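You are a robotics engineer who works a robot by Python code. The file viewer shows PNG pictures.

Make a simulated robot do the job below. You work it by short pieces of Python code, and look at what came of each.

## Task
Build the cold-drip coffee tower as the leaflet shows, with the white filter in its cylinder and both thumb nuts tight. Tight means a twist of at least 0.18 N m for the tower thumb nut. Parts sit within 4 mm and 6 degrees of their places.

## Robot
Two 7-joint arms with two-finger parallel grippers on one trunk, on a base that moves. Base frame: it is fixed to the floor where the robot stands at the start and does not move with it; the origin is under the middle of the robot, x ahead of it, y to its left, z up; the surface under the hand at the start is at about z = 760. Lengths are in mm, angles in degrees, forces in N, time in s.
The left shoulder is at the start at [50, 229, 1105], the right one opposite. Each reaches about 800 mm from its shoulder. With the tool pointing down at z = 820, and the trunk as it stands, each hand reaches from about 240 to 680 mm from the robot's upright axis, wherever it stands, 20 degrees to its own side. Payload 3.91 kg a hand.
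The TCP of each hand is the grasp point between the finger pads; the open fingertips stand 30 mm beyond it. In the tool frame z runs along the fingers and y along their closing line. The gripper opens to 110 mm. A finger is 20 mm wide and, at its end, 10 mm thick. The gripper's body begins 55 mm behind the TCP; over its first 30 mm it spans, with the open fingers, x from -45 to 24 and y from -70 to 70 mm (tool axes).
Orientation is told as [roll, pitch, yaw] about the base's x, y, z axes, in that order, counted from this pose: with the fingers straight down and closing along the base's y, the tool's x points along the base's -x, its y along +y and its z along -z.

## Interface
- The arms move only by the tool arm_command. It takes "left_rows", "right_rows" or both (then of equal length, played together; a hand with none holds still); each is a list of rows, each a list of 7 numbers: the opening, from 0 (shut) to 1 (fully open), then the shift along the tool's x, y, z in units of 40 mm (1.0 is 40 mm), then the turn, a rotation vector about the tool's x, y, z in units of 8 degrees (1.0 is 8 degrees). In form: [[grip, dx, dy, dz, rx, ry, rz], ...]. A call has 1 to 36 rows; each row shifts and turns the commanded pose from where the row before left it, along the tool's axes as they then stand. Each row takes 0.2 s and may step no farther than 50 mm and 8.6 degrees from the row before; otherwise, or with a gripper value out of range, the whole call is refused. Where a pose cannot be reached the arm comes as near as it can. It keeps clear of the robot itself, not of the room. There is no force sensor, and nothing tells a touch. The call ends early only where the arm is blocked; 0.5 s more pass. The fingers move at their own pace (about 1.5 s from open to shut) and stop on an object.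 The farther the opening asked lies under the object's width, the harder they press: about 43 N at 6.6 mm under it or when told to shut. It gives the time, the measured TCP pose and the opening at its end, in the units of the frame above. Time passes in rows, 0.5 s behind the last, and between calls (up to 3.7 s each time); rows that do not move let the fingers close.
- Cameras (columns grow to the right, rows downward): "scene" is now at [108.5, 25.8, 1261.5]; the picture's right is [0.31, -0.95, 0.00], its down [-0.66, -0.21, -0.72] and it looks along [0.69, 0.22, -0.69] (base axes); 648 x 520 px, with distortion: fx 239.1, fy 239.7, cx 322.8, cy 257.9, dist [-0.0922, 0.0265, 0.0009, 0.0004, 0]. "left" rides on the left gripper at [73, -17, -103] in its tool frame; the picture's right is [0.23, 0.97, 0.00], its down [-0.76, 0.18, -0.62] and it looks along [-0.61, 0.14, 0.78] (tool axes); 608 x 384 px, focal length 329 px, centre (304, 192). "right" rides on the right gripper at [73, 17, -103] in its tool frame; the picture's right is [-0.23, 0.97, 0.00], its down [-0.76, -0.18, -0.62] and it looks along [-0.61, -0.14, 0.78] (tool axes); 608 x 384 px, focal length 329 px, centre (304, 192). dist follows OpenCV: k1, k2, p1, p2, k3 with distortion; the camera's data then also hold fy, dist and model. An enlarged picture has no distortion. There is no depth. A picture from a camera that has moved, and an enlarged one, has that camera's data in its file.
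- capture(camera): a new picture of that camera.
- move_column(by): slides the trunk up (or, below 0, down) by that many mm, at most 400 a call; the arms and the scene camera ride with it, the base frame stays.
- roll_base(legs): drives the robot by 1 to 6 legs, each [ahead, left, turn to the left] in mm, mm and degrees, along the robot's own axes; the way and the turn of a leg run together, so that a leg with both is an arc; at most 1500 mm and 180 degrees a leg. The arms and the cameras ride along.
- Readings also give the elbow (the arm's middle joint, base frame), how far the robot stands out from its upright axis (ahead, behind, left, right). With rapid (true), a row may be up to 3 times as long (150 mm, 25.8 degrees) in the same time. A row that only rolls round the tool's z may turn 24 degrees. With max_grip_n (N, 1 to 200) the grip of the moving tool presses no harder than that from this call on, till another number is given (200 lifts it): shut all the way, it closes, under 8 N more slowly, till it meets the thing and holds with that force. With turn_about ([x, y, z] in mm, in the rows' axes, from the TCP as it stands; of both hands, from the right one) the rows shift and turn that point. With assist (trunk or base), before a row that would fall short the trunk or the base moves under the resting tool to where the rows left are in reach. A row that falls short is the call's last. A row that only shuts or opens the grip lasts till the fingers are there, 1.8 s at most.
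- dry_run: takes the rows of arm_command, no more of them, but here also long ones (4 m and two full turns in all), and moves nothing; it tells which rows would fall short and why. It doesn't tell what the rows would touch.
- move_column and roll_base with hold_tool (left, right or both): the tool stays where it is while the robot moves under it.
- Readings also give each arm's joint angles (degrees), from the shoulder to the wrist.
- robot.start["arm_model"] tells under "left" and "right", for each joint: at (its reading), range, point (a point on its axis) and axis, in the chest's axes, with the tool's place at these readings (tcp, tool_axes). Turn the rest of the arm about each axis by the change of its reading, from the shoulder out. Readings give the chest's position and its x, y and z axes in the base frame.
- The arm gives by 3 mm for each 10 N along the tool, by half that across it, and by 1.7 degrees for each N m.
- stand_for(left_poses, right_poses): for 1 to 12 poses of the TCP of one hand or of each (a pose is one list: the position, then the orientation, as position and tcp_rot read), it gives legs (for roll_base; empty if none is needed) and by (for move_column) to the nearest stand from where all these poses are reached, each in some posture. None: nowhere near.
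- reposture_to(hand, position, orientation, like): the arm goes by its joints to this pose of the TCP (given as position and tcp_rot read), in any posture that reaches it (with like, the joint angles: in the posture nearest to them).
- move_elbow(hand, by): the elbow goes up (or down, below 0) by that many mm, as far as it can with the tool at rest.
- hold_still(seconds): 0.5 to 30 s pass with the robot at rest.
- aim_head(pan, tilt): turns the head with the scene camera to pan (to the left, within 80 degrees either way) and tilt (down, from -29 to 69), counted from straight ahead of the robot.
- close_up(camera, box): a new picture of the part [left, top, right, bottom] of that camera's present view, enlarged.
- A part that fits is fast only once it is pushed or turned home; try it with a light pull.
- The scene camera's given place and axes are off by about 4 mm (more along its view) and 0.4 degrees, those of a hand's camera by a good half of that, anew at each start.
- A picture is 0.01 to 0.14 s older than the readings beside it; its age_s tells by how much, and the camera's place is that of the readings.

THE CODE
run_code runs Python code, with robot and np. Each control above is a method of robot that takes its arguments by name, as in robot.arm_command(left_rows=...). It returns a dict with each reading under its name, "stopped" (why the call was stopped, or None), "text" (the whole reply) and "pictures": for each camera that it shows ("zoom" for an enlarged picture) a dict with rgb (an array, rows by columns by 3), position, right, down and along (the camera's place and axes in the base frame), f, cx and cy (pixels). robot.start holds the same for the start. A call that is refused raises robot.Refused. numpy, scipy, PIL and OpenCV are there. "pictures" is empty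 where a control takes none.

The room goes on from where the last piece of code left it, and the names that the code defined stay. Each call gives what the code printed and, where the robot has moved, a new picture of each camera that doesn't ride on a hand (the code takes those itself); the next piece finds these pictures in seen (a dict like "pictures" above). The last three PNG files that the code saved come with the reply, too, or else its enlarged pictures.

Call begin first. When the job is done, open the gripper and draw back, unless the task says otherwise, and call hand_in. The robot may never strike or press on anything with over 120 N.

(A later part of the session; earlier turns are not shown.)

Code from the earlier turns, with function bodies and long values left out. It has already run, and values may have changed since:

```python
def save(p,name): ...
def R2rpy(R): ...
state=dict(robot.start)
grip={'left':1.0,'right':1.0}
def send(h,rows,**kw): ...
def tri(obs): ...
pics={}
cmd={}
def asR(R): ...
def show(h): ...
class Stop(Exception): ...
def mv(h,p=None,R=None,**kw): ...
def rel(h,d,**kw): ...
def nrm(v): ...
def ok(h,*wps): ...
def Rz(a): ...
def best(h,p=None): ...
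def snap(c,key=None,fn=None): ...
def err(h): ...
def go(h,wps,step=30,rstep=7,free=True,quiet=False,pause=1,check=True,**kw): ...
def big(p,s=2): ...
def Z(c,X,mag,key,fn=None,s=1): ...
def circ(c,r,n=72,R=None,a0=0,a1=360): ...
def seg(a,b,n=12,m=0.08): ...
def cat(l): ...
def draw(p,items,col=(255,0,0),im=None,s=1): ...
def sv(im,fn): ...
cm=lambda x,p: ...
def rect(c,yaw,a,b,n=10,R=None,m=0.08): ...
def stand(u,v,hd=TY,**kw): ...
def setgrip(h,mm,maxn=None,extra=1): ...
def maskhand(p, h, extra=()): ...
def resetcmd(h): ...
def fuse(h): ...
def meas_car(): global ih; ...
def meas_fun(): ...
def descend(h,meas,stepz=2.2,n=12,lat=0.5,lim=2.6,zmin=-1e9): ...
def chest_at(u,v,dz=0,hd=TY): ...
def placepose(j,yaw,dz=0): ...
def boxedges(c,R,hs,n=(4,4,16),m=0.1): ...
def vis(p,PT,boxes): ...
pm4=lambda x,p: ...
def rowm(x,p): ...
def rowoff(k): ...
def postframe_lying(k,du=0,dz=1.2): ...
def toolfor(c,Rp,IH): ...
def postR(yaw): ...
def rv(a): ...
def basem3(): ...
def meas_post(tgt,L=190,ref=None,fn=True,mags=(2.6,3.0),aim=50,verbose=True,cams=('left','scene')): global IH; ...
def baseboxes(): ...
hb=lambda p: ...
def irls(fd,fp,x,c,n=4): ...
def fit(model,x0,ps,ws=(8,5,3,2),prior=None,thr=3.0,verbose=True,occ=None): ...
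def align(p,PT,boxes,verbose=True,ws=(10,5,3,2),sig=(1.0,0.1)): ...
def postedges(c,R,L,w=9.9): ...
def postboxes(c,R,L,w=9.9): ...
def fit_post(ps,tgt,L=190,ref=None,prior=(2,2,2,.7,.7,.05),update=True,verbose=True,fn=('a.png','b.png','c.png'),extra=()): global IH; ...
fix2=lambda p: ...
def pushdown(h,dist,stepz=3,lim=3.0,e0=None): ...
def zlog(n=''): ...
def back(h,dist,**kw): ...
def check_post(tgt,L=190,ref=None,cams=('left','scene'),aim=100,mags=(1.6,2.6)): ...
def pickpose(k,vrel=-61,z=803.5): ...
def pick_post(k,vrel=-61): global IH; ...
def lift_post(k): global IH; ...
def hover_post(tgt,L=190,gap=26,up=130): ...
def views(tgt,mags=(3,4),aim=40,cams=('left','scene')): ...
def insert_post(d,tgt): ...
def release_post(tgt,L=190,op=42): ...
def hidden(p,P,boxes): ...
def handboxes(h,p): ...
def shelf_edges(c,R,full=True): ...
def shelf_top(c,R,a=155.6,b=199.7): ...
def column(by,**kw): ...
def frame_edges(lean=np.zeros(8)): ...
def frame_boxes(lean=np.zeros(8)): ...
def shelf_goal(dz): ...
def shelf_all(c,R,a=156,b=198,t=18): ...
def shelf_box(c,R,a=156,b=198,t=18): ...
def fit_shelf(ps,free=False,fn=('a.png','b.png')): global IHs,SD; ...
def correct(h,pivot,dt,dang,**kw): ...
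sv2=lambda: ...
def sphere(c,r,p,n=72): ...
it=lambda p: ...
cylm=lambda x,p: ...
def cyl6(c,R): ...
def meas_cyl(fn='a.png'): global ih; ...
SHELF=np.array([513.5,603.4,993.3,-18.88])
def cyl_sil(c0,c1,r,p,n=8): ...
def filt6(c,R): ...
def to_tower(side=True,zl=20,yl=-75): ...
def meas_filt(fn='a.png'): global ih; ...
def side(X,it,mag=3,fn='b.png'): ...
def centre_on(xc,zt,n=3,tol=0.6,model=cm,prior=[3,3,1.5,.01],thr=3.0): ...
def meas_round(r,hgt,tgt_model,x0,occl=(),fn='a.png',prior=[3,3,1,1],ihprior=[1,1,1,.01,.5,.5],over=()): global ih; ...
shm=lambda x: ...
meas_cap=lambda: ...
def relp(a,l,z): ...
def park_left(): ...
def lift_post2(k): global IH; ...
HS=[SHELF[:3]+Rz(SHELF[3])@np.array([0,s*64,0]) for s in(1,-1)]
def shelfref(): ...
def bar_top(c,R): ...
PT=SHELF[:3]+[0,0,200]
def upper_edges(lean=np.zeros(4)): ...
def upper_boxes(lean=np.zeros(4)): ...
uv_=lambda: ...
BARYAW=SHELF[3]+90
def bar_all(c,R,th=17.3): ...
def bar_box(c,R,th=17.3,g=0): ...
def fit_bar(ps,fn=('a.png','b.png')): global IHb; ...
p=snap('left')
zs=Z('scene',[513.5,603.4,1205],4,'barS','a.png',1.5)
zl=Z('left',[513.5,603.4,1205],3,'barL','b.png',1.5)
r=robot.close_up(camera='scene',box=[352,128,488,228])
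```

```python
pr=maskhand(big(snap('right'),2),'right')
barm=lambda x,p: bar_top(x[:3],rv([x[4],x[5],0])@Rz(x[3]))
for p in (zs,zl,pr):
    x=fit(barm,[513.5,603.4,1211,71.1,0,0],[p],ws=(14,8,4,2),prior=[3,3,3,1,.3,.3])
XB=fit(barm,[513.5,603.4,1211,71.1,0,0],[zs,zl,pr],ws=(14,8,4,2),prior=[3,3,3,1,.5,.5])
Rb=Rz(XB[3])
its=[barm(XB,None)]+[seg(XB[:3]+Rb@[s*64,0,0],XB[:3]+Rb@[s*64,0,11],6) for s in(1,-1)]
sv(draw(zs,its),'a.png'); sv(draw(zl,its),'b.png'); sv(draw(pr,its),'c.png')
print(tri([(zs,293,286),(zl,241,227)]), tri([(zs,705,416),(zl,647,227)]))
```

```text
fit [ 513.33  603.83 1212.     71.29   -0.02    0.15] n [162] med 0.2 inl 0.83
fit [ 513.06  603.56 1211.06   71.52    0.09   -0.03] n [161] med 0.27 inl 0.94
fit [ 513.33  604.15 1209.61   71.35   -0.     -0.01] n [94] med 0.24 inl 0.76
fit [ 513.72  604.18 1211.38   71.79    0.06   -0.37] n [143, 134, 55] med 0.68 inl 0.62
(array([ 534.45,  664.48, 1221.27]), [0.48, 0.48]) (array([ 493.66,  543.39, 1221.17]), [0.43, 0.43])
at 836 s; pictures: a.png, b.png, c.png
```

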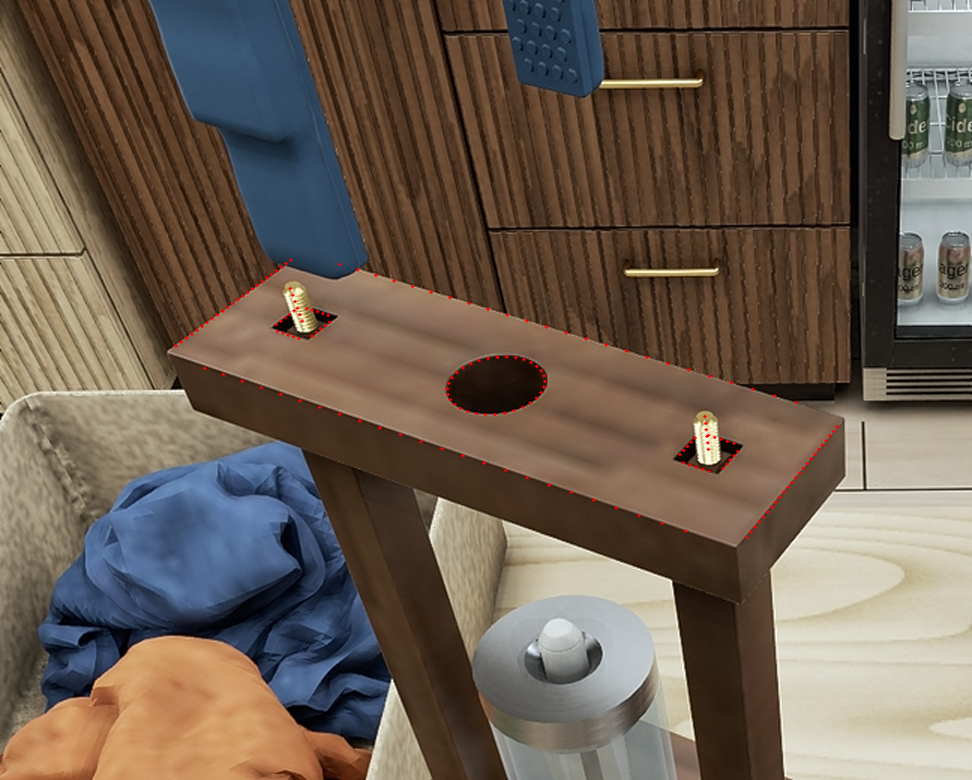

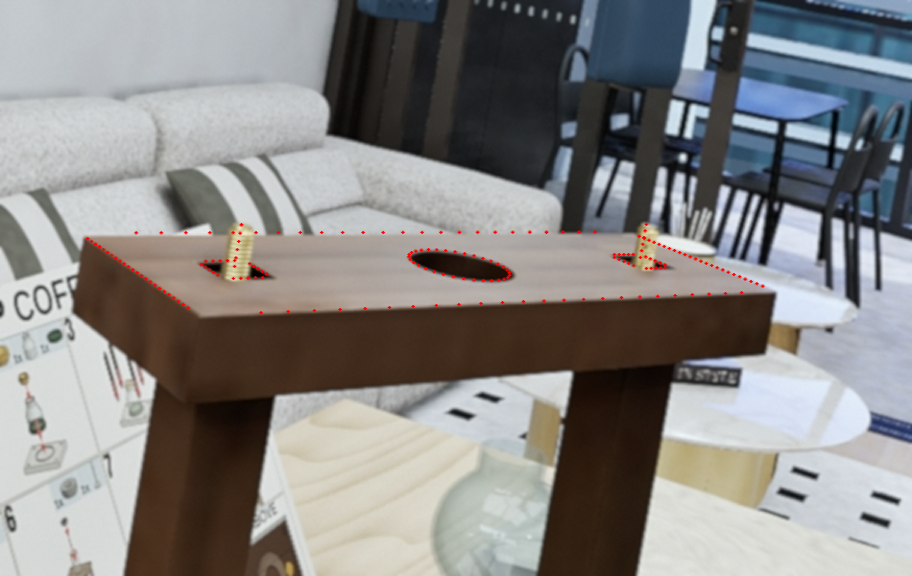

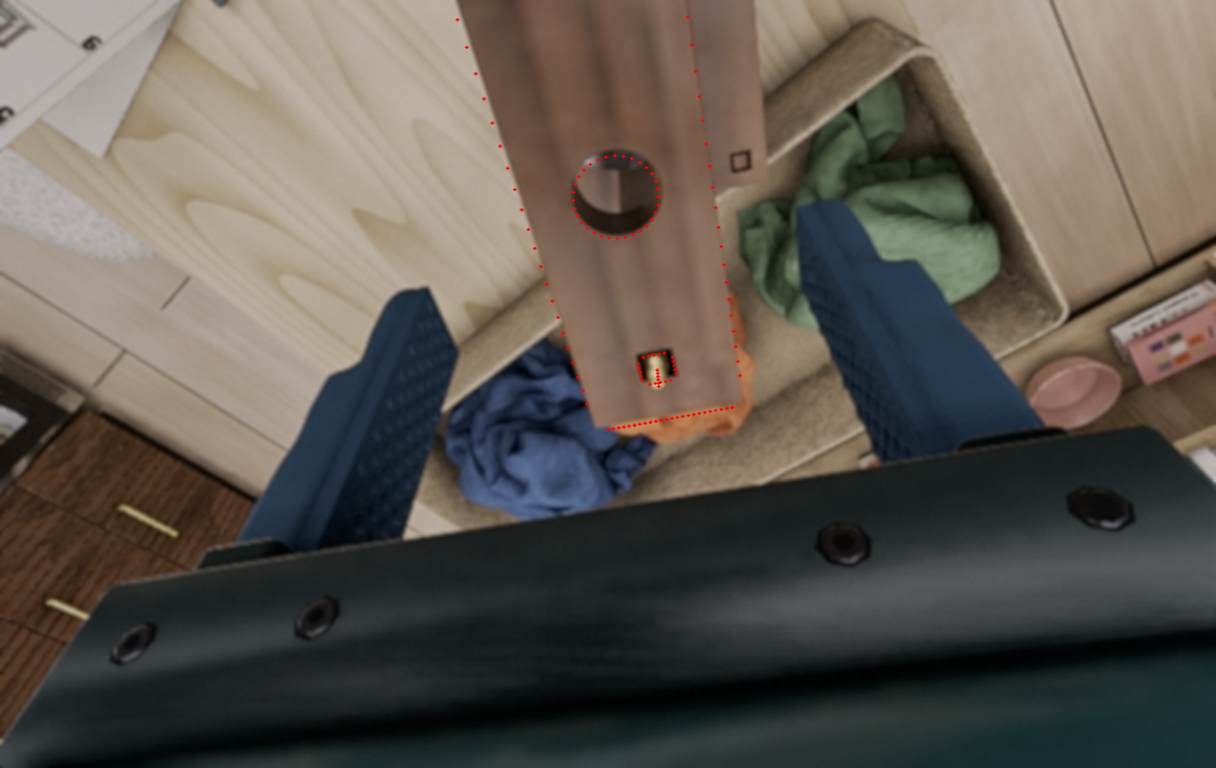

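```python
STUD=[np.array([534.4,664.4,1221.3]),np.array([493.4,543.3,1221.3])]; BAR=np.array([513.6,603.8,1211.1]); BARYAW=71.4
mv('left',[330,900,1280],[0,-35,-58])
park_left()
stand(215,130)
print(cmd['right'][0], R2rpy(cmd['right'][1]))
```

```text
left cmd [ 330.  900. 1280.] [  0. -35. -58.] err [-0.4 -1.3 -1.4] [0.1 0.2 0.1] gap 109.8 q [63, 114, -42, 112, 140, -89, -57] t 837.8
left cmd [ 174.4 1108.8 1215.5] [  0. -15. -50.] err [1.3 1.4 0.3] [-0.1  0.1 -0.1] gap 109.8 q [64, 125, -62, 84, 119, -98, -93] t 840.2
left elbow uv [  92.25  921.29 1359.  ] wrist [ 324.   1111.32 1399.65]
[189.6, 167.9, 8.5] [191.4, 169.5, 1277.2] [483.0, 295.0, 742.0, 295.0] None
stand uv [ 215.75  137.17 1277.2 ]
[ 595.02  320.48 1296.04] [-0.02  0.24 71.7 ]
at 844 s; pictures: scene
```

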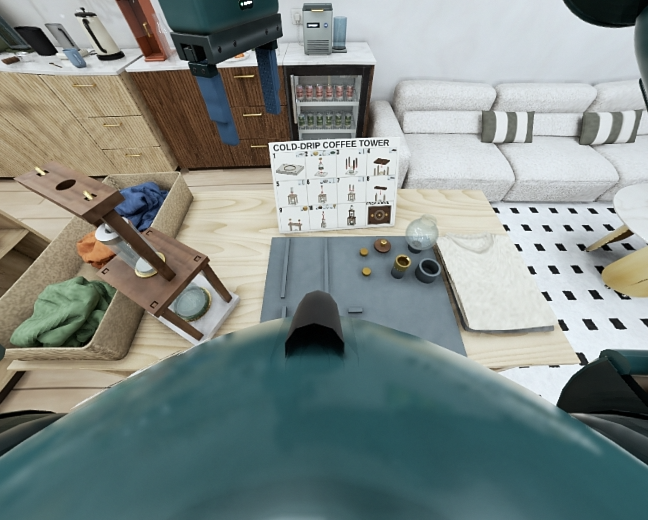

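```python
N=np.array([701.5,111.0,785.4])
mv('right',[660,170,1200],[0,0,60])
column(-110)
setgrip('right',50)
for yw in (60,40,20,0):
    print(yw, ok('right',(N+[0,0,150],asR([0,0,yw])),(N+[0,0,18],asR([0,0,yw]))))
```

```text
right cmd [ 660.  170. 1200.] [ 0.  0. 60.] err [-0.1  1.  -0.4] [-0.  -0.2  0. ] gap 80.3 q [113, 23, -101, 91, 111, -89, 14] t 846.2
[190.6, 170.9, 1166.3] [-386.0, 117.0]
right cmd [ 659.5  172.2 1089.3] [-0.1 -0.1 60. ] err [ 0. -0.  0.] [0. 0. 0.] gap 49.8 q [114, 23, -101, 91, 111, -88, 14] t 849.7
60 True
40 True
20 True
0 True
at 850 s; pictures: scene
```

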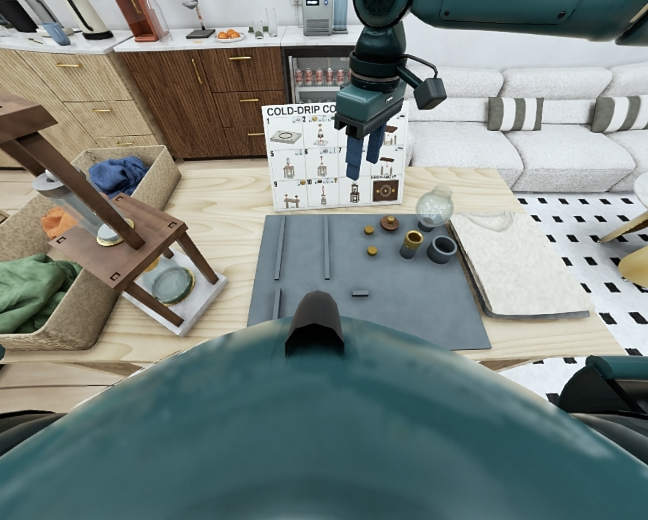

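```python
go('right',[(N+[0,0,200],[0,0,20]),(N+[0,0,75],None)],step=25)
p=maskhand(big(snap('right'),2),'right')
xc=fit(cm,np.r_[N,12.9],[p],prior=[3,3,.5,.5],ws=(10,6,4,2))
sv(draw(p,[cm(xc,p)]),'a.png')
z=Z('right',N,5,'nutR',None,1.5); sv(draw(z,[circ(xc[:3],xc[3],24)]),'b.png')
z2=Z('scene',N,6,'nutS','c.png',1.5)
```

```text
right cmd [701.5 111.  860.4] [ 0.  0. 20.] err [-1.7 -0.1 -0.2] [0.1 0.3 0.1] gap 49.8 q [93, 28, -116, 87, 95, -65, 46] t 852.5
fit [700.87 111.33 785.38  12.78] n [72] med 0.15 inl 1.0
at 853 s; pictures: scene, a.png, b.png, c.png
```

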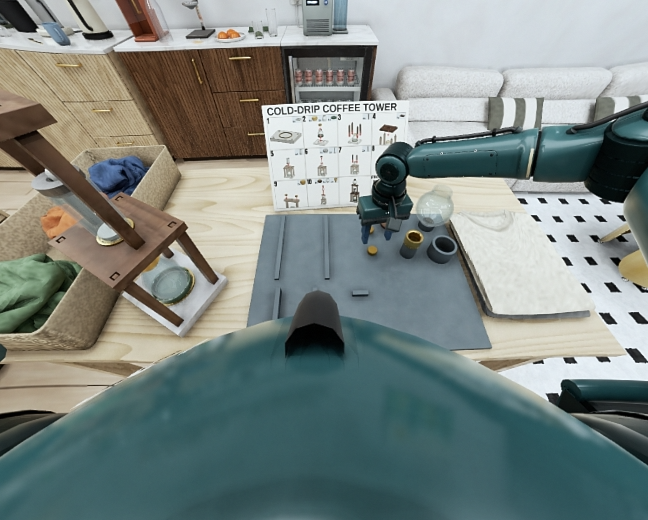

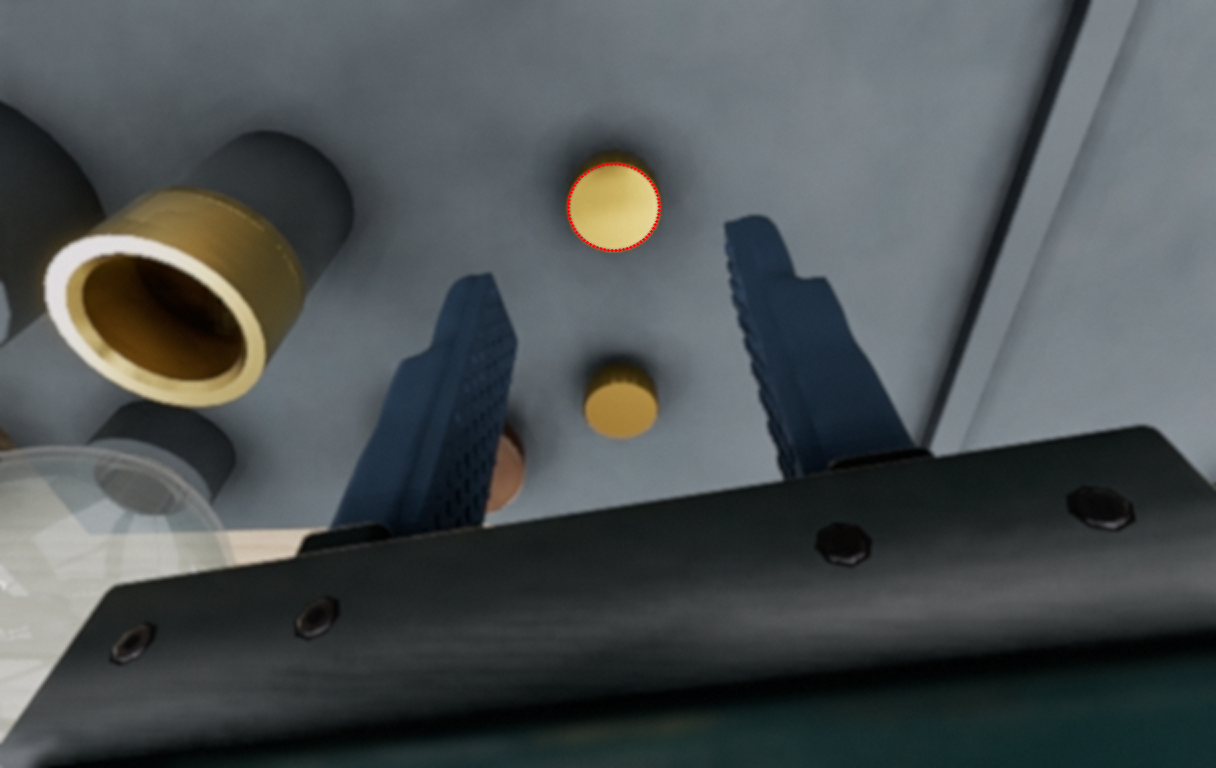

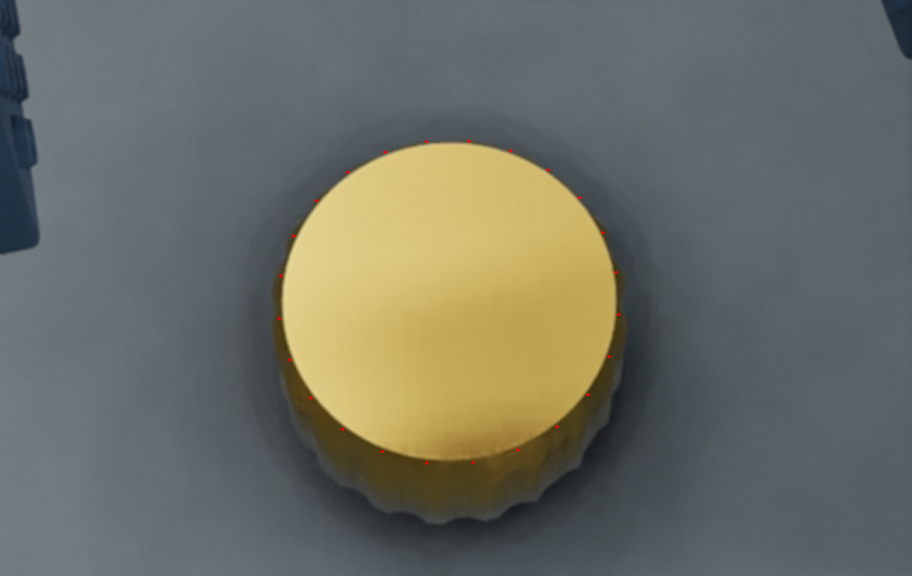

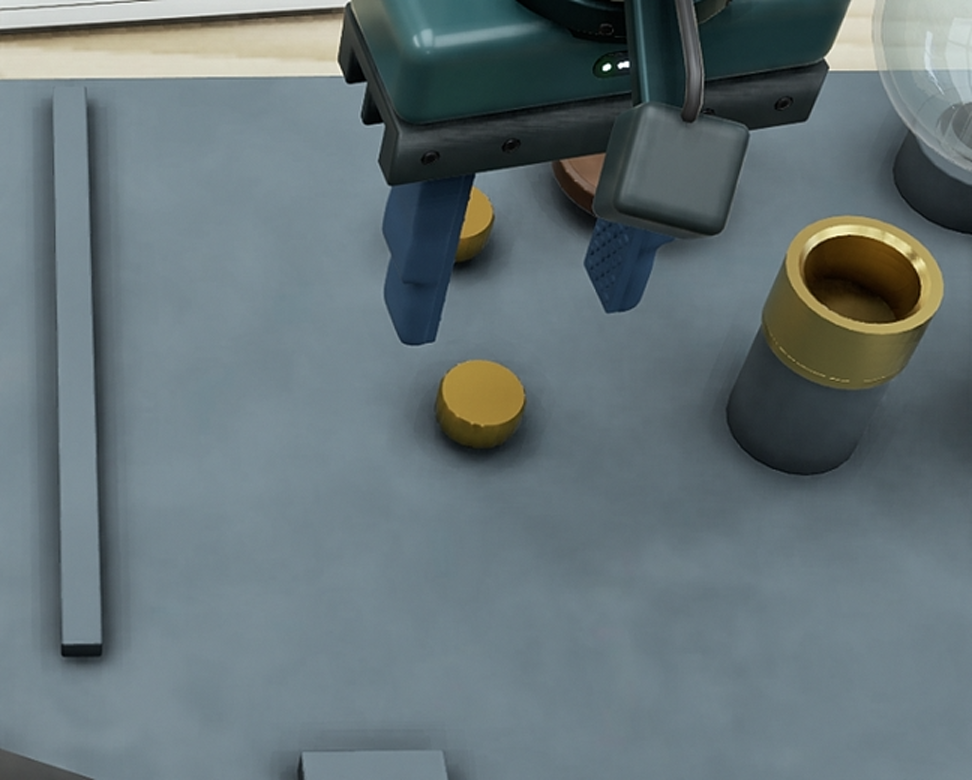

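```python
mv('right',xc[:3]+[0,0,35],step=15)
mv('right',xc[:3]+[0,0,18.5],step=6)
xc,k=centre_on(xc,17.2,tol=0.4,prior=[3,3,1,.01])
print(best('right')[0], err('right'))
z2=Z('scene',N,6,'nutS','c.png',1.5)
```

```text
right cmd [700.9 111.3 820.4] [ 0.1  0.1 20.1] err [ 1.3 -0.5 -0.4] [0.  0.2 0.1] gap 49.8 q [89, 26, -118, 83, 93, -62, 46] t 853.6
right cmd [700.9 111.3 803.9] [ 0.1  0.2 20.1] err [ 1.7 -1.1  0.4] [0.  0.1 0. ] gap 49.8 q [87, 25, -118, 81, 92, -60, 45] t 855.0
fit [702.57 110.42 784.67  12.78] n [64] med 0.2 inl 0.91
in tool [-0.39 -0.   19.69]
right cmd [701.7 111.1 801.8] [ 0.2  0.2 20.1] err [-0.2 -1.7  1. ] [0. 0. 0.] gap 49.8 q [87, 25, -118, 82, 92, -60, 45] t 855.7
fit [702.38 109.94 784.11  12.78] n [66] med 0.15 inl 0.88
in tool [-1.48 -0.16 18.88]
right cmd [703.  111.4 800.2] [ 0.2  0.2 20.1] err [0.1 0.3 0.6] [0.  0.1 0.1] gap 49.8 q [86, 24, -118, 81, 92, -60, 45] t 856.4
fit [702.68 111.09 783.97  12.78] n [67] med 0.26 inl 0.88
in tool [ 0.48 -0.94 16.85]
right cmd [702.9 110.5 800.5] [ 0.2  0.2 20.1] err [ 0.8 -0.5  0.5] [ 0.  0. -0.] gap 49.8 q [86, 25, -118, 81, 92, -60, 45] t 857.1
[703.67 109.97 801.06] (array([ 0.79, -0.52,  0.51]), array([ 0.04,  0.02, -0.01]))
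at 857 s; pictures: scene, a.png, c.png
```

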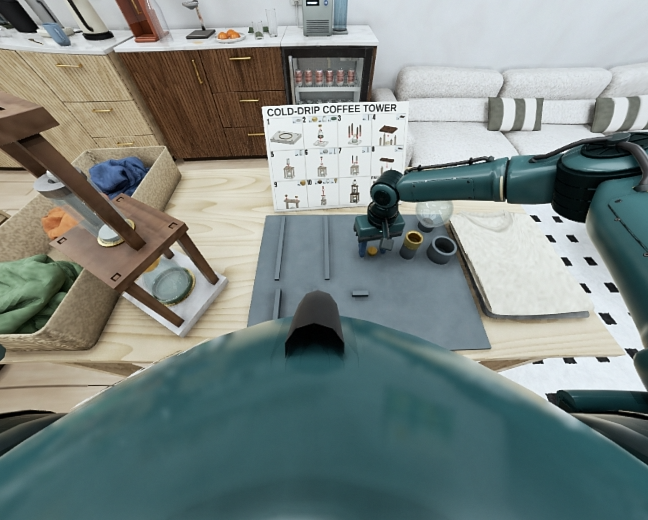

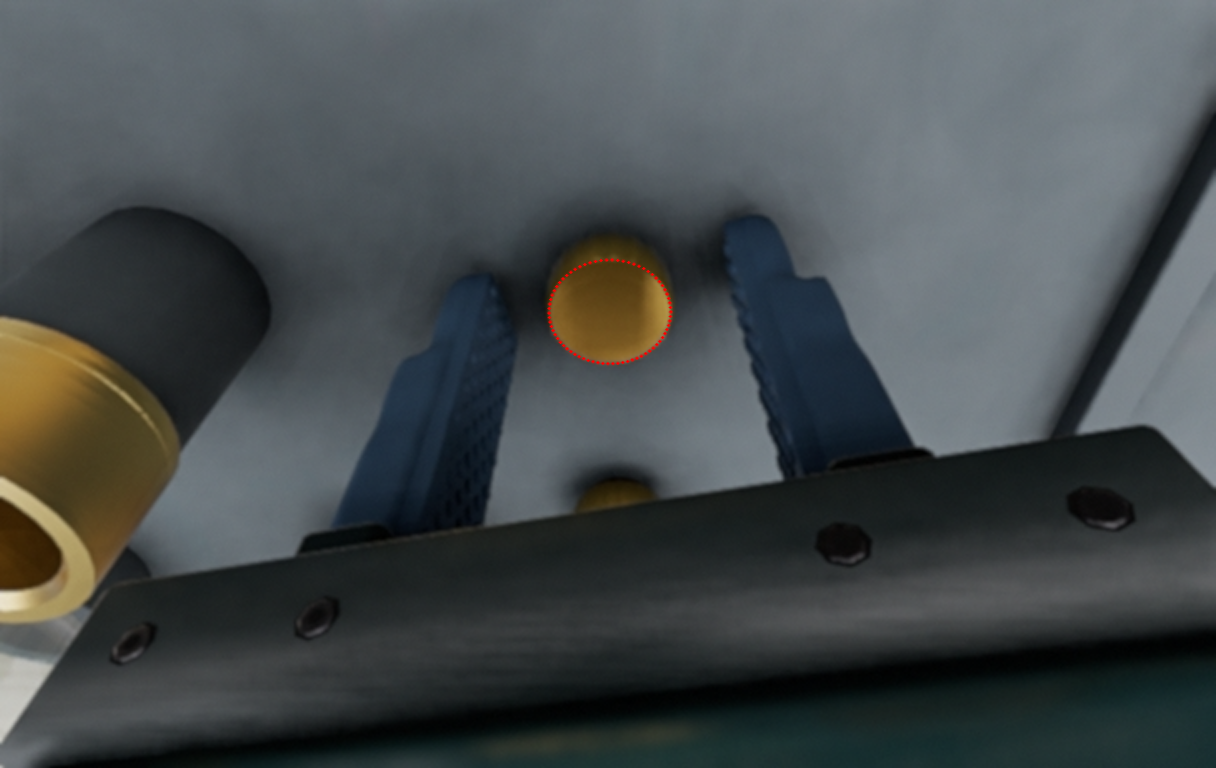

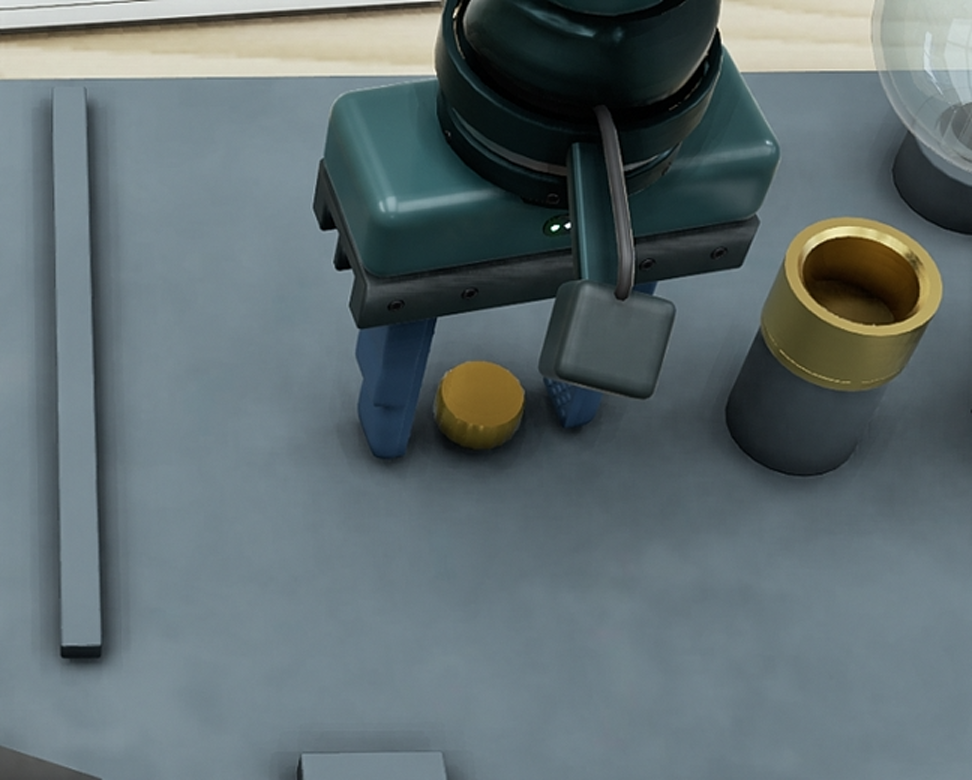

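```python
def nutfit(x0,zfix=None,fn='a.png',key='nutR',rp=.5):
    z=Z('right',x0[:3],4,key,None,1.5); x0=np.array(x0,float)
    x=fit(cm,x0,[z],prior=[3,3,.01 if zfix else 3,rp],ws=(30,16,8,4),thr=2.0); t,R=z['tool']; k=R.T@(x[:3]-t); print('in tool',k)
    if fn: sv(draw(z,[circ(x[:3],x[3],36)]),fn)
    return x,k
xc,k=nutfit([701.5,111,785.3,12.6],True)
x1=fit(cm,[701,111.3,785.3,12.6],[pics['nutS']],prior=[3,3,.01,.5],ws=(8,4,3))
```

```text
fit [702.49 110.18 785.3   12.53] n [72] med 0.23 inl 1.0
in tool [ 0.92  0.2  15.96]
fit [701.11 110.41 785.3   12.57] n [72] med 0.24 inl 0.89
at 857 s; pictures: a.png
```

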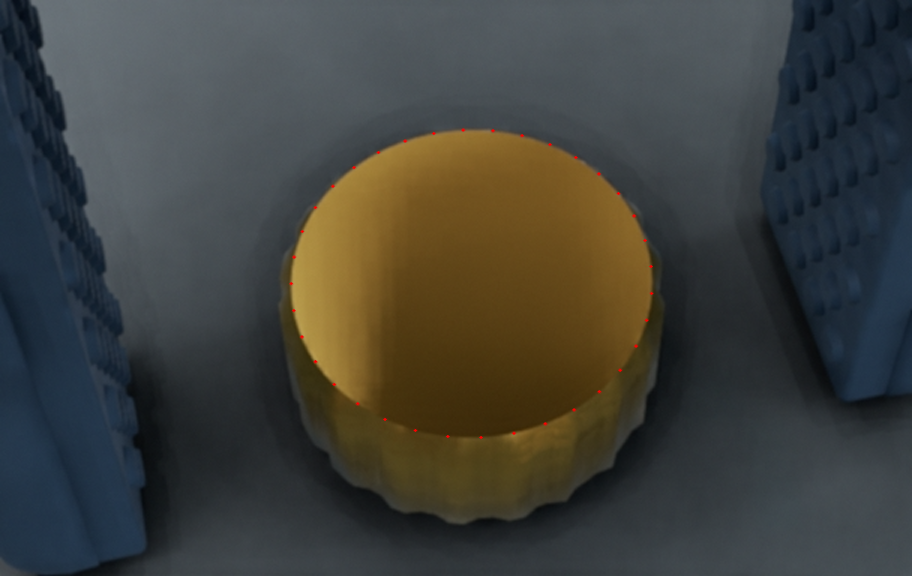

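```python
rel('right',cmd['right'][1]@np.array([0.9,0.2,-1.0]),free=False,pause=2)
xc,k=nutfit(np.r_[xc[:3],12.55],True)
setgrip('right',32,30,0)
setgrip('right',0,30,1)
xc,k=nutfit(np.r_[xc[:3],12.55],True)
rel('right',[0,0,40],step=10)
t,R=best('right')
xn,k=nutfit(np.r_[t+R@k,12.55],False,rp=.01)
z2=Z('scene',t+R@k,6,'nutS','c.png',1.5)
```

```text
right cmd [702.  110.4 801.5] [ 0.2  0.2 20.1] err [ 0.3 -0.2  0.2] [ 0.  0. -0.] gap 49.8 q [86, 25, -118, 81, 92, -60, 45] t 857.8
fit [701.83 110.78 785.3   12.49] n [72] med 0.2 inl 0.99
in tool [ 0.25  0.21 16.67]
right cmd [702.  110.4 801.5] [ 0.2  0.2 20.1] err [ 0.3 -0.2  0.1] [0. 0. 0.] gap 31.9 q [86, 25, -118, 81, 92, -60, 45] t 858.8
right cmd [702.  110.4 801.5] [ 0.2  0.2 20.1] err [ 0.3 -0.2  0.2] [ 0.  0. -0.] gap 25.9 q [86, 25, -118, 81, 92, -60, 45] t 860.0
fit [701.94 110.61 785.3   12.48] n [72] med 0.27 inl 0.89
in tool [ 0.21 -0.01 16.7 ]
right cmd [702.  110.4 841.5] [ 0.2  0.2 20.1] err [-0.4 -0.2  2.7] [-0.   0.1  0. ] gap 25.9 q [92, 27, -118, 86, 95, -64, 46] t 861.3
fit [701.51 110.25 826.65  12.55] n [71] med 0.3 inl 0.93
in tool [-0.26 -0.09 17.48]
at 861 s; pictures: scene, a.png, c.png
```

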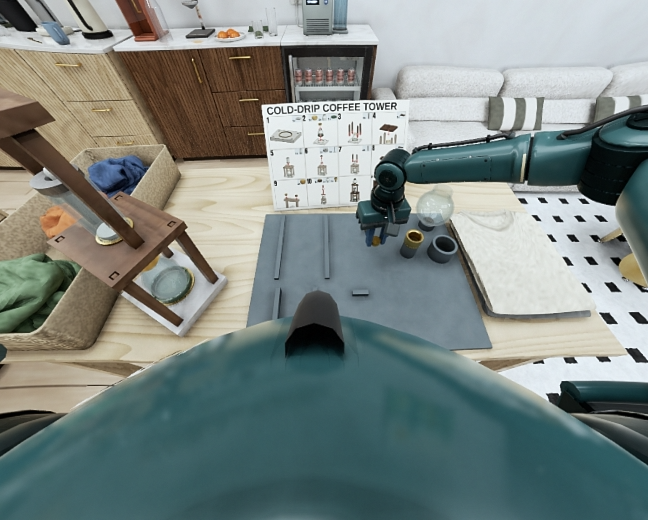

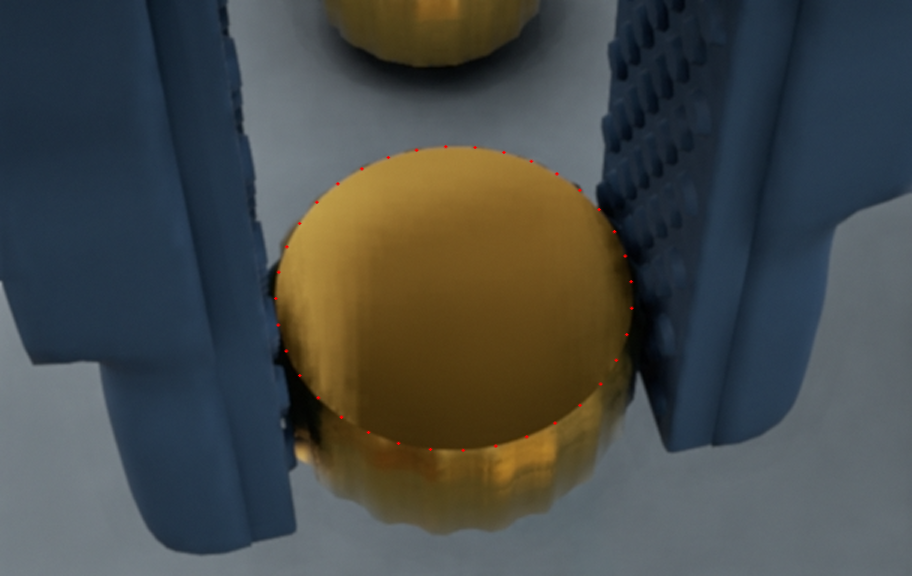

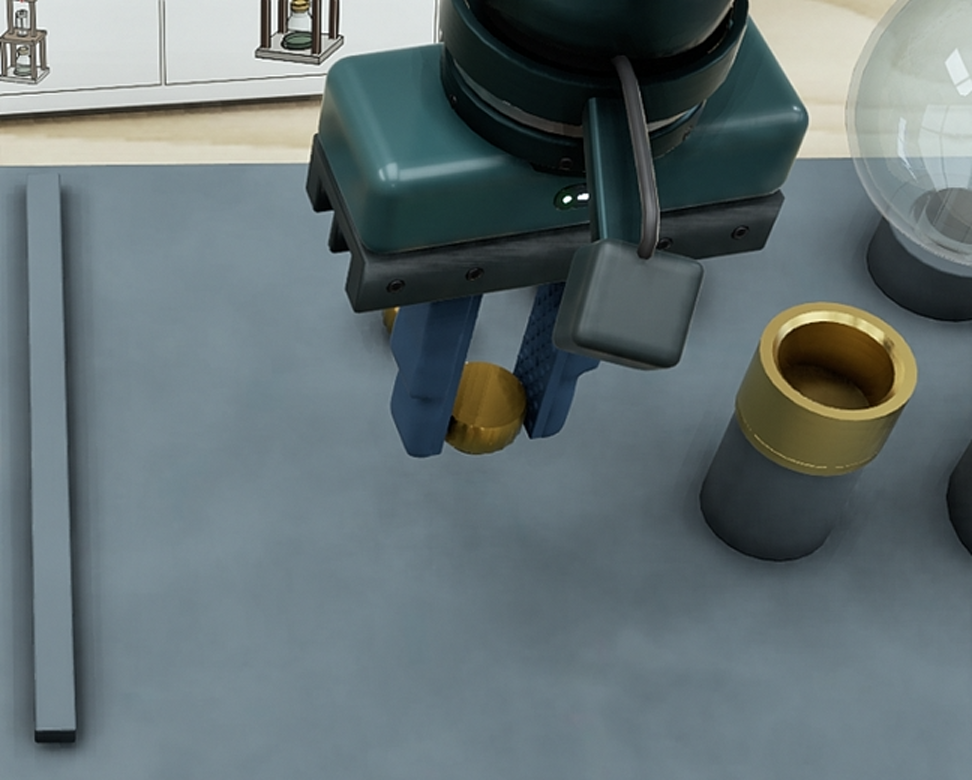

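```python
go('right',[(cmd['right'][0]+[0,0,150],None),([620,220,1195],[0,0,71])],step=30)
column(110)
print(cmd['right'][0])
stand(180,430)
print(cmd['right'][0],state['right_joint angles'])
mv('left',[330,900,1280],[0,-35,-58])
mv('left',[395.6,811.4,1270],[0,-50,-65])
```

```text
right cmd [ 620.  220. 1195.] [ 0.  0. 71.] err [-1.4  0.9  1.3] [-0.   0.1 -0.3] gap 25.9 q [122, 14, -92, 81, 120, -100, 7] t 864.8
[190.9, 170.2, 1274.6] [-496.0, 7.0]
[ 619.81  220.9  1305.7 ]
[109.5, 449.8, 8.8] [111.0, 447.8, 1275.6] [493.0, 295.0, 741.0, 343.0] None
stand uv [ 180.28  424.67 1275.6 ]
[ 539.68  500.49 1306.3 ] [121.7, 13.6, -92.2, 80.7, 119.8, -99.9, 7.0]
left cmd [ 330.  900. 1280.] [  0. -35. -58.] err [-2.6 -1.2 -0.1] [-0.2 -0.2  0.2] gap 109.8 q [64, 114, -42, 111, 139, -89, -57] t 873.4
left cmd [ 395.6  811.4 1270. ] [  0. -50. -65.] err [0.3 1.1 0.1] [ 0.1 -0.1  0.1] gap 109.8 q [63, 100, -43, 116, 143, -75, -53] t 874.7
at 875 s; pictures: scene
```

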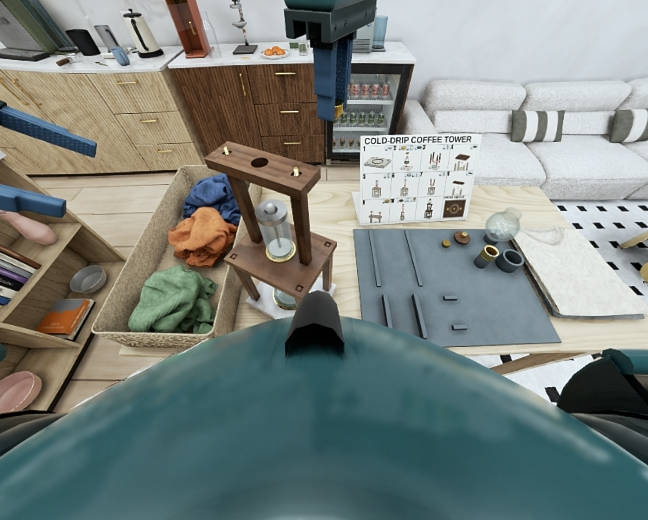

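```python
S=STUD[0]
mv('right',S+[0,0,33.6+25],[0,0,71.4],step=20)
for sg in(1,-1):
    r=robot.dry_run(right_rows=[[0,0,0,0,0,0,sg*2.5]]*9); print(sg,r['text'][:600])
print(robot.start['arm_model']['right'])
```

```text
right cmd [ 534.4  664.4 1279.9] [ 0.   0.  71.4] err [ 0.8 -1.7  0.7] [-0.1  0.2  0. ] gap 25.9 q [117, -20, -92, 41, 116, -101, 1] t 877.1
1 right hand would fall short: row 9 (row 9: the arm would meet the robot's body; short by 0.0 mm and 5.0 degrees; another posture of the arm reaches the last pose; with assist the robot looks for a place from which the rows are in reach)
-1 right hand would fall short: row 9 (row 9: joint 7 at its end (1 is at the shoulder); short by 0.0 mm and 5.0 degrees; another posture of the arm reaches the last pose; with assist the robot looks for a place from which the rows are in reach)
{'at': [95.88, 10.74, -75.11, 79.26, -87.13, 106.74, -110.29], 'range': [[-66.0, 170.0], [-23.0, 147.0], [-147.0, 147.0], [2.0, 144.0], [-164.0, 164.0], [-115.0, 115.0], [-172.0, 172.0]], 'point': [[50.0, -164.6, 0.0], [50.0, -229.0, 0.0], [140.9, -246.3, 9.4], [356.0, -267.8, 36.7], [406.5, -188.7, 65.3], [474.3, -5.5, 124.1], [474.3, -5.5, 69.1]], 'axis': [[0.0, -1.0, 0.0], [0.1025, 0.0, -0.9947], [0.9773, -0.1863, 0.1007], [-0.1467, -0.2525, 0.9564], [0.3321, 0.8982, 0.288], [-0.9379, 0.3468, 0.0001], [-0.0002, 0.0, -1.0]], 'slides': [False, False, False, False, False, False, False], 'tcp': [474.3, -5.5, -65.9], 'tool_axes': [[-1.0, 0.0, 0.0002], [0.0, 1.0, 0.0], [-0.0002, 0.0, -1.0]]}
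at 877 s; pictures: scene
```

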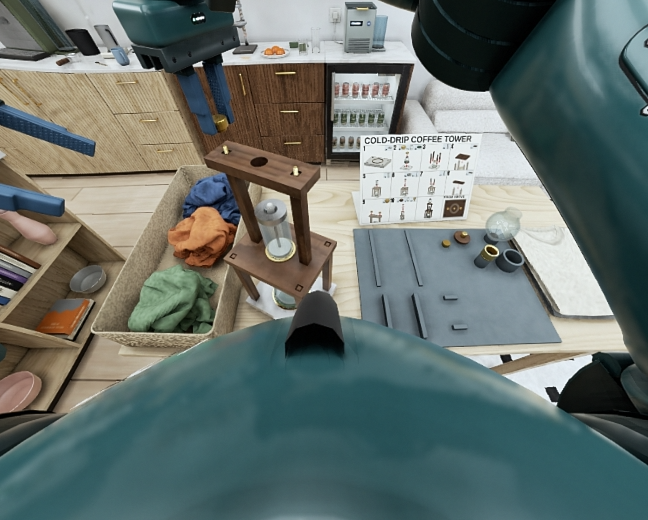

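```python
IHn=np.array([0,0,17.0])
def nutpos():
    t,R=best('right'); return t+R@IHn
def three(S,mag=6,dz=8):
    c=nutpos(); out=[]
    for cam,fn in(('right','a.png'),('left','b.png'),('scene','c.png')):
        z=Z(cam,S+[0,0,dz],mag if cam!='right' else 3,cam+'N',None,1.5); out.append(z)
        its=[circ(c,12.5,24),circ(c-[0,0,16.6],8,16),circ(S,2.5,8),rect(S-[0,0,10.2],BARYAW,12.3,12.3,3)]
        sv(draw(z,its),fn)
    return out
zr,zl,zs=three(S,dz=15)
```

```text
at 877 s; pictures: a.png, b.png, c.png
```

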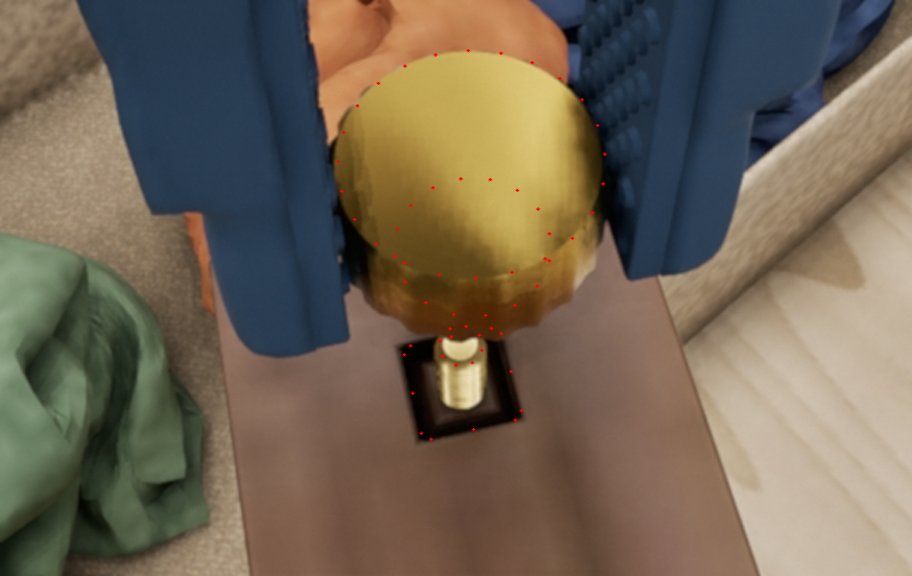

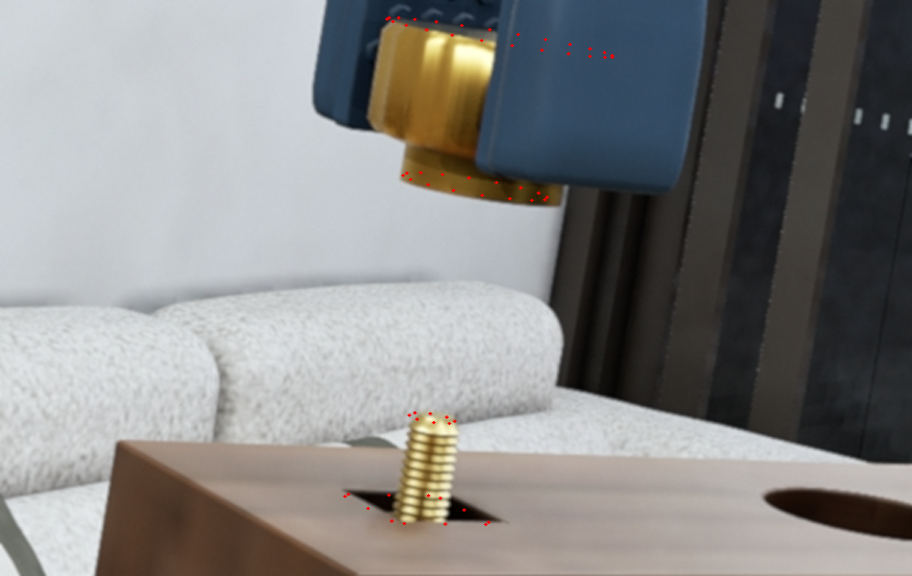

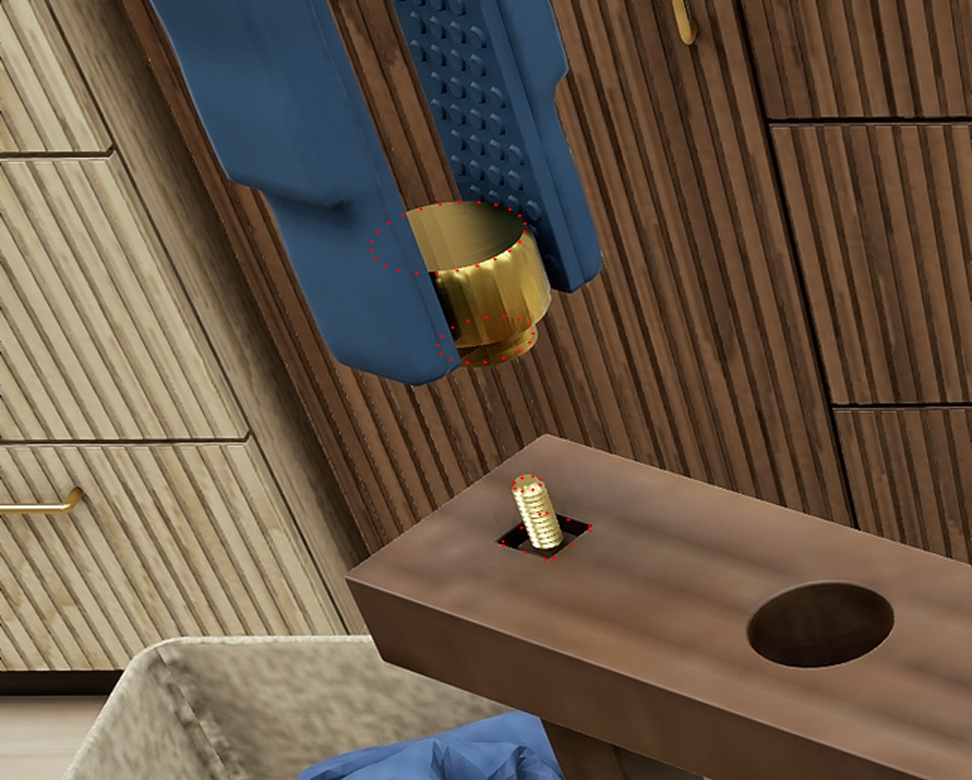

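```python
def roll(ang,per=20,h='right',pause=1,quiet=False,**kw):
    n=int(np.ceil(abs(ang)/per)); a=ang/n
    rows=[[grip[h],0,0,0,0,0,a/8]]*n+[[grip[h],0,0,0,0,0,0]]*pause
    r=send(h,rows,**kw)
    if r.get('stopped') or 'out of reach' in r['text']:
        print(r['text']); resetcmd(h); raise Stop('roll')
    cmd[h][1]=cmd[h][1]@Rz(ang)
    if not quiet: show(h)
    return r
roll(-150,15); fuse('right')
for i in range(2):
    e=best('right')[0]-(S+[0,0,33.6+5+ (8 if i==0 else 0)])
    rel('right',-e,step=6)
zr,zl,zs=three(S,dz=8)
print(nutpos()-[0,0,16.6]-S)
```

```text
right cmd [ 534.9  663.4 1280.3] [  -0.    -0.1 -138.6] err [ 0.   0.6 -0.3] [-0.1 -0.  -0.2] gap 25.9 q [113, -20, -83, 42, 105, -105, -148] t 879.7
right cmd [ 534.4  664.  1268.1] [   0.    -0.1 -138.6] err [ 0.6  0.2 -0.7] [-0.1  0.  -0.2] gap 25.9 q [111, -19, -83, 44, 104, -104, -146] t 881.0
right cmd [ 534.   664.3 1260.4] [   0.    -0.1 -138.7] err [ 1.  -0.  -0.2] [-0.1 -0.1 -0.2] gap 25.9 q [110, -19, -84, 46, 104, -103, -146] t 881.8
[ 0.56 -0.19  5.36]
at 882 s; pictures: scene, a.png, b.png, c.png
```

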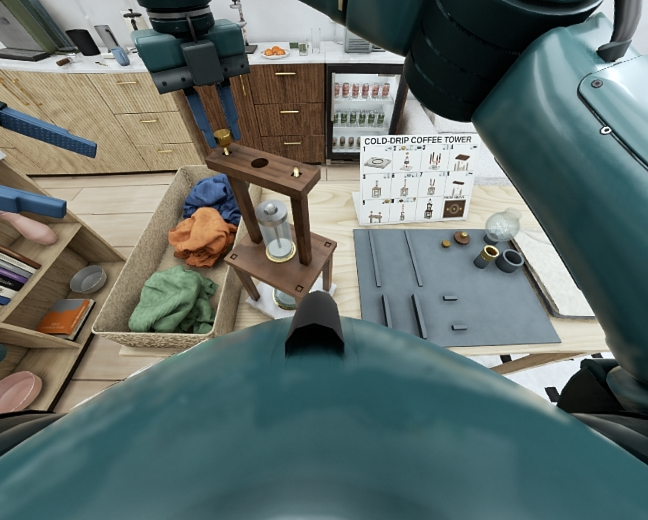

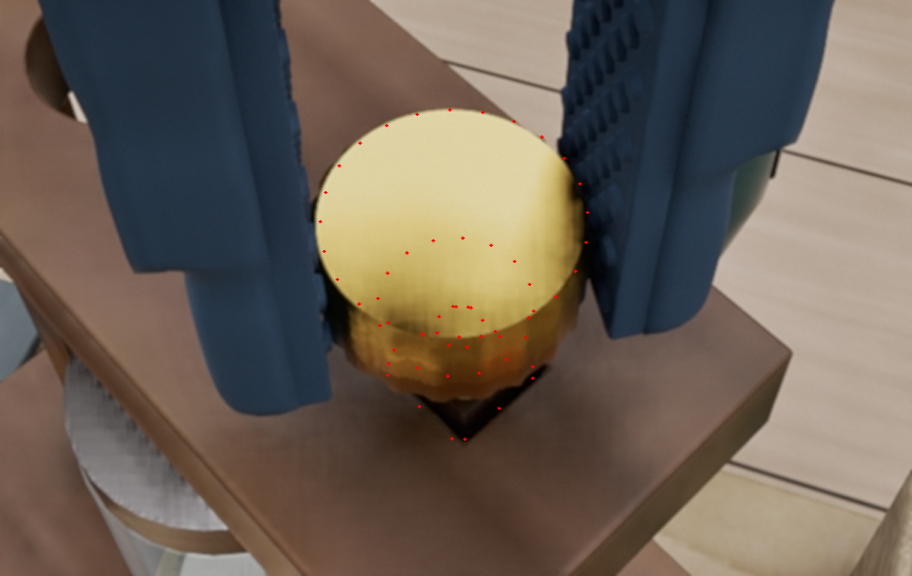

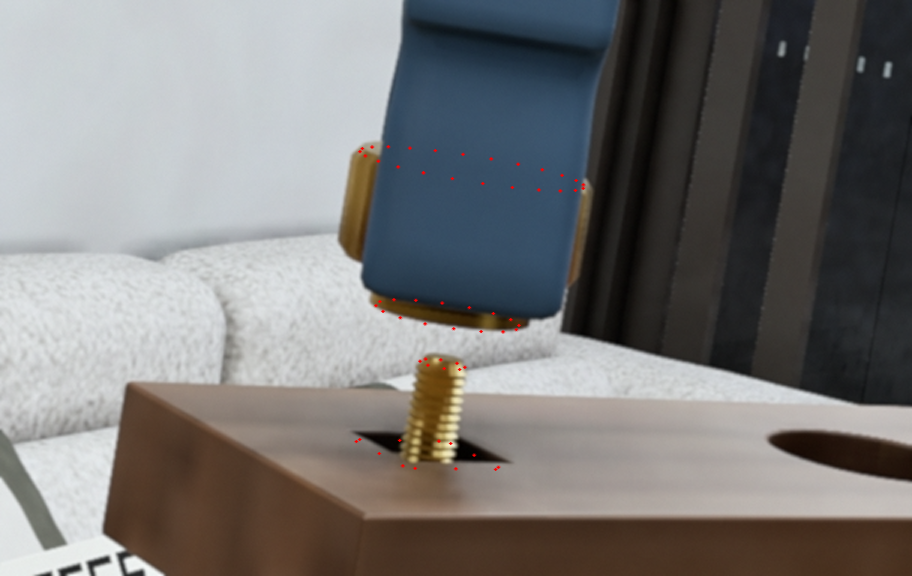

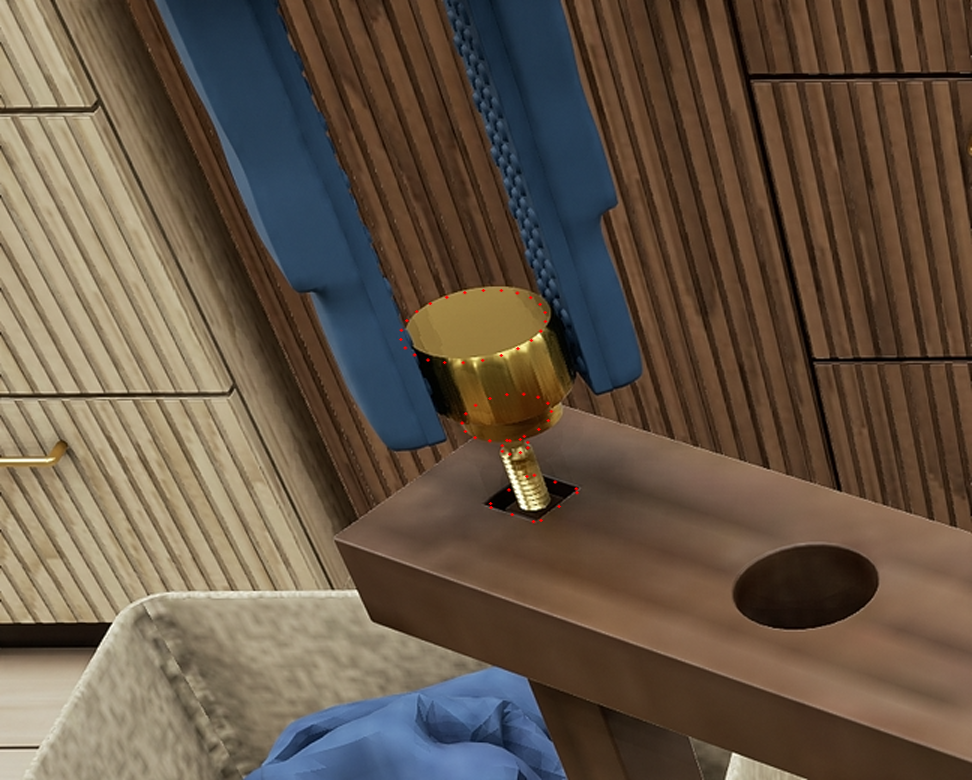

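```python
def studm(x,p): return cat([cyl_sil(x[:3]-[0,0,9],x[:3]-[0,0,1.5],2.9,p,14), rect(x[:3]-[0,0,10.2],BARYAW,12.3,12.3,6,m=0.2)])
def lat(p,X):
    v=X-p['position']; return nrm(np.array([v[1],-v[0],0]))
def nutoff(S,zl,zs):
    c=nutpos(); A=[];b=[]
    for p,fn in((zl,'b.png'),(zs,'c.png')):
        s=fit(studm,S,[p],ws=(10,6,3),prior=[1,1,1],verbose=False)
        v=p['position']-c; a0=np.degrees(np.arctan2(v[1],v[0]))
        if p is zl: m=lambda x,p: cat([circ(x[:3]-[0,0,16.6],8.8,20,a0=a0-80,a1=a0+80),cyl_sil(x[:3]-[0,0,16.2],x[:3]-[0,0,14.8],8.8,p,10)])
        else: m=lambda x,p: circ(x[:3],12.5,72)
        n=fit(m,c,[p],ws=(10,6,3),prior=[1,1,1],verbose=False)
        l=lat(p,S); A.append(l[:2]); b.append(l@(n-s)); print(p['cam'],'lat',l.round(2),'stud',(s-S).round(2),'nut',(n-c).round(2),'off',round(b[-1],2))
        if p is zl: dz=n[2]-16.6-s[2]
        sv(draw(p,[studm(s,p),m(n,p)]),fn)
    d=np.linalg.solve(A,b); print('nut-stud',d.round(2),'dz',round(dz,2)); return np.r_[d,dz]
d=nutoff(S,zl,zs)
```

```text
left lat [-0.78 -0.63  0.  ] stud [ 0.16 -0.39  0.12] nut [-0.36  0.32  0.45] off -0.36
scene lat [ 0.54 -0.84  0.  ] stud [0.17 0.13 0.34] nut [ 1.25 -0.49  0.11] off 1.56
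nut-stud [ 1.29 -1.03] dz 5.69
at 882 s; pictures: b.png, c.png
```

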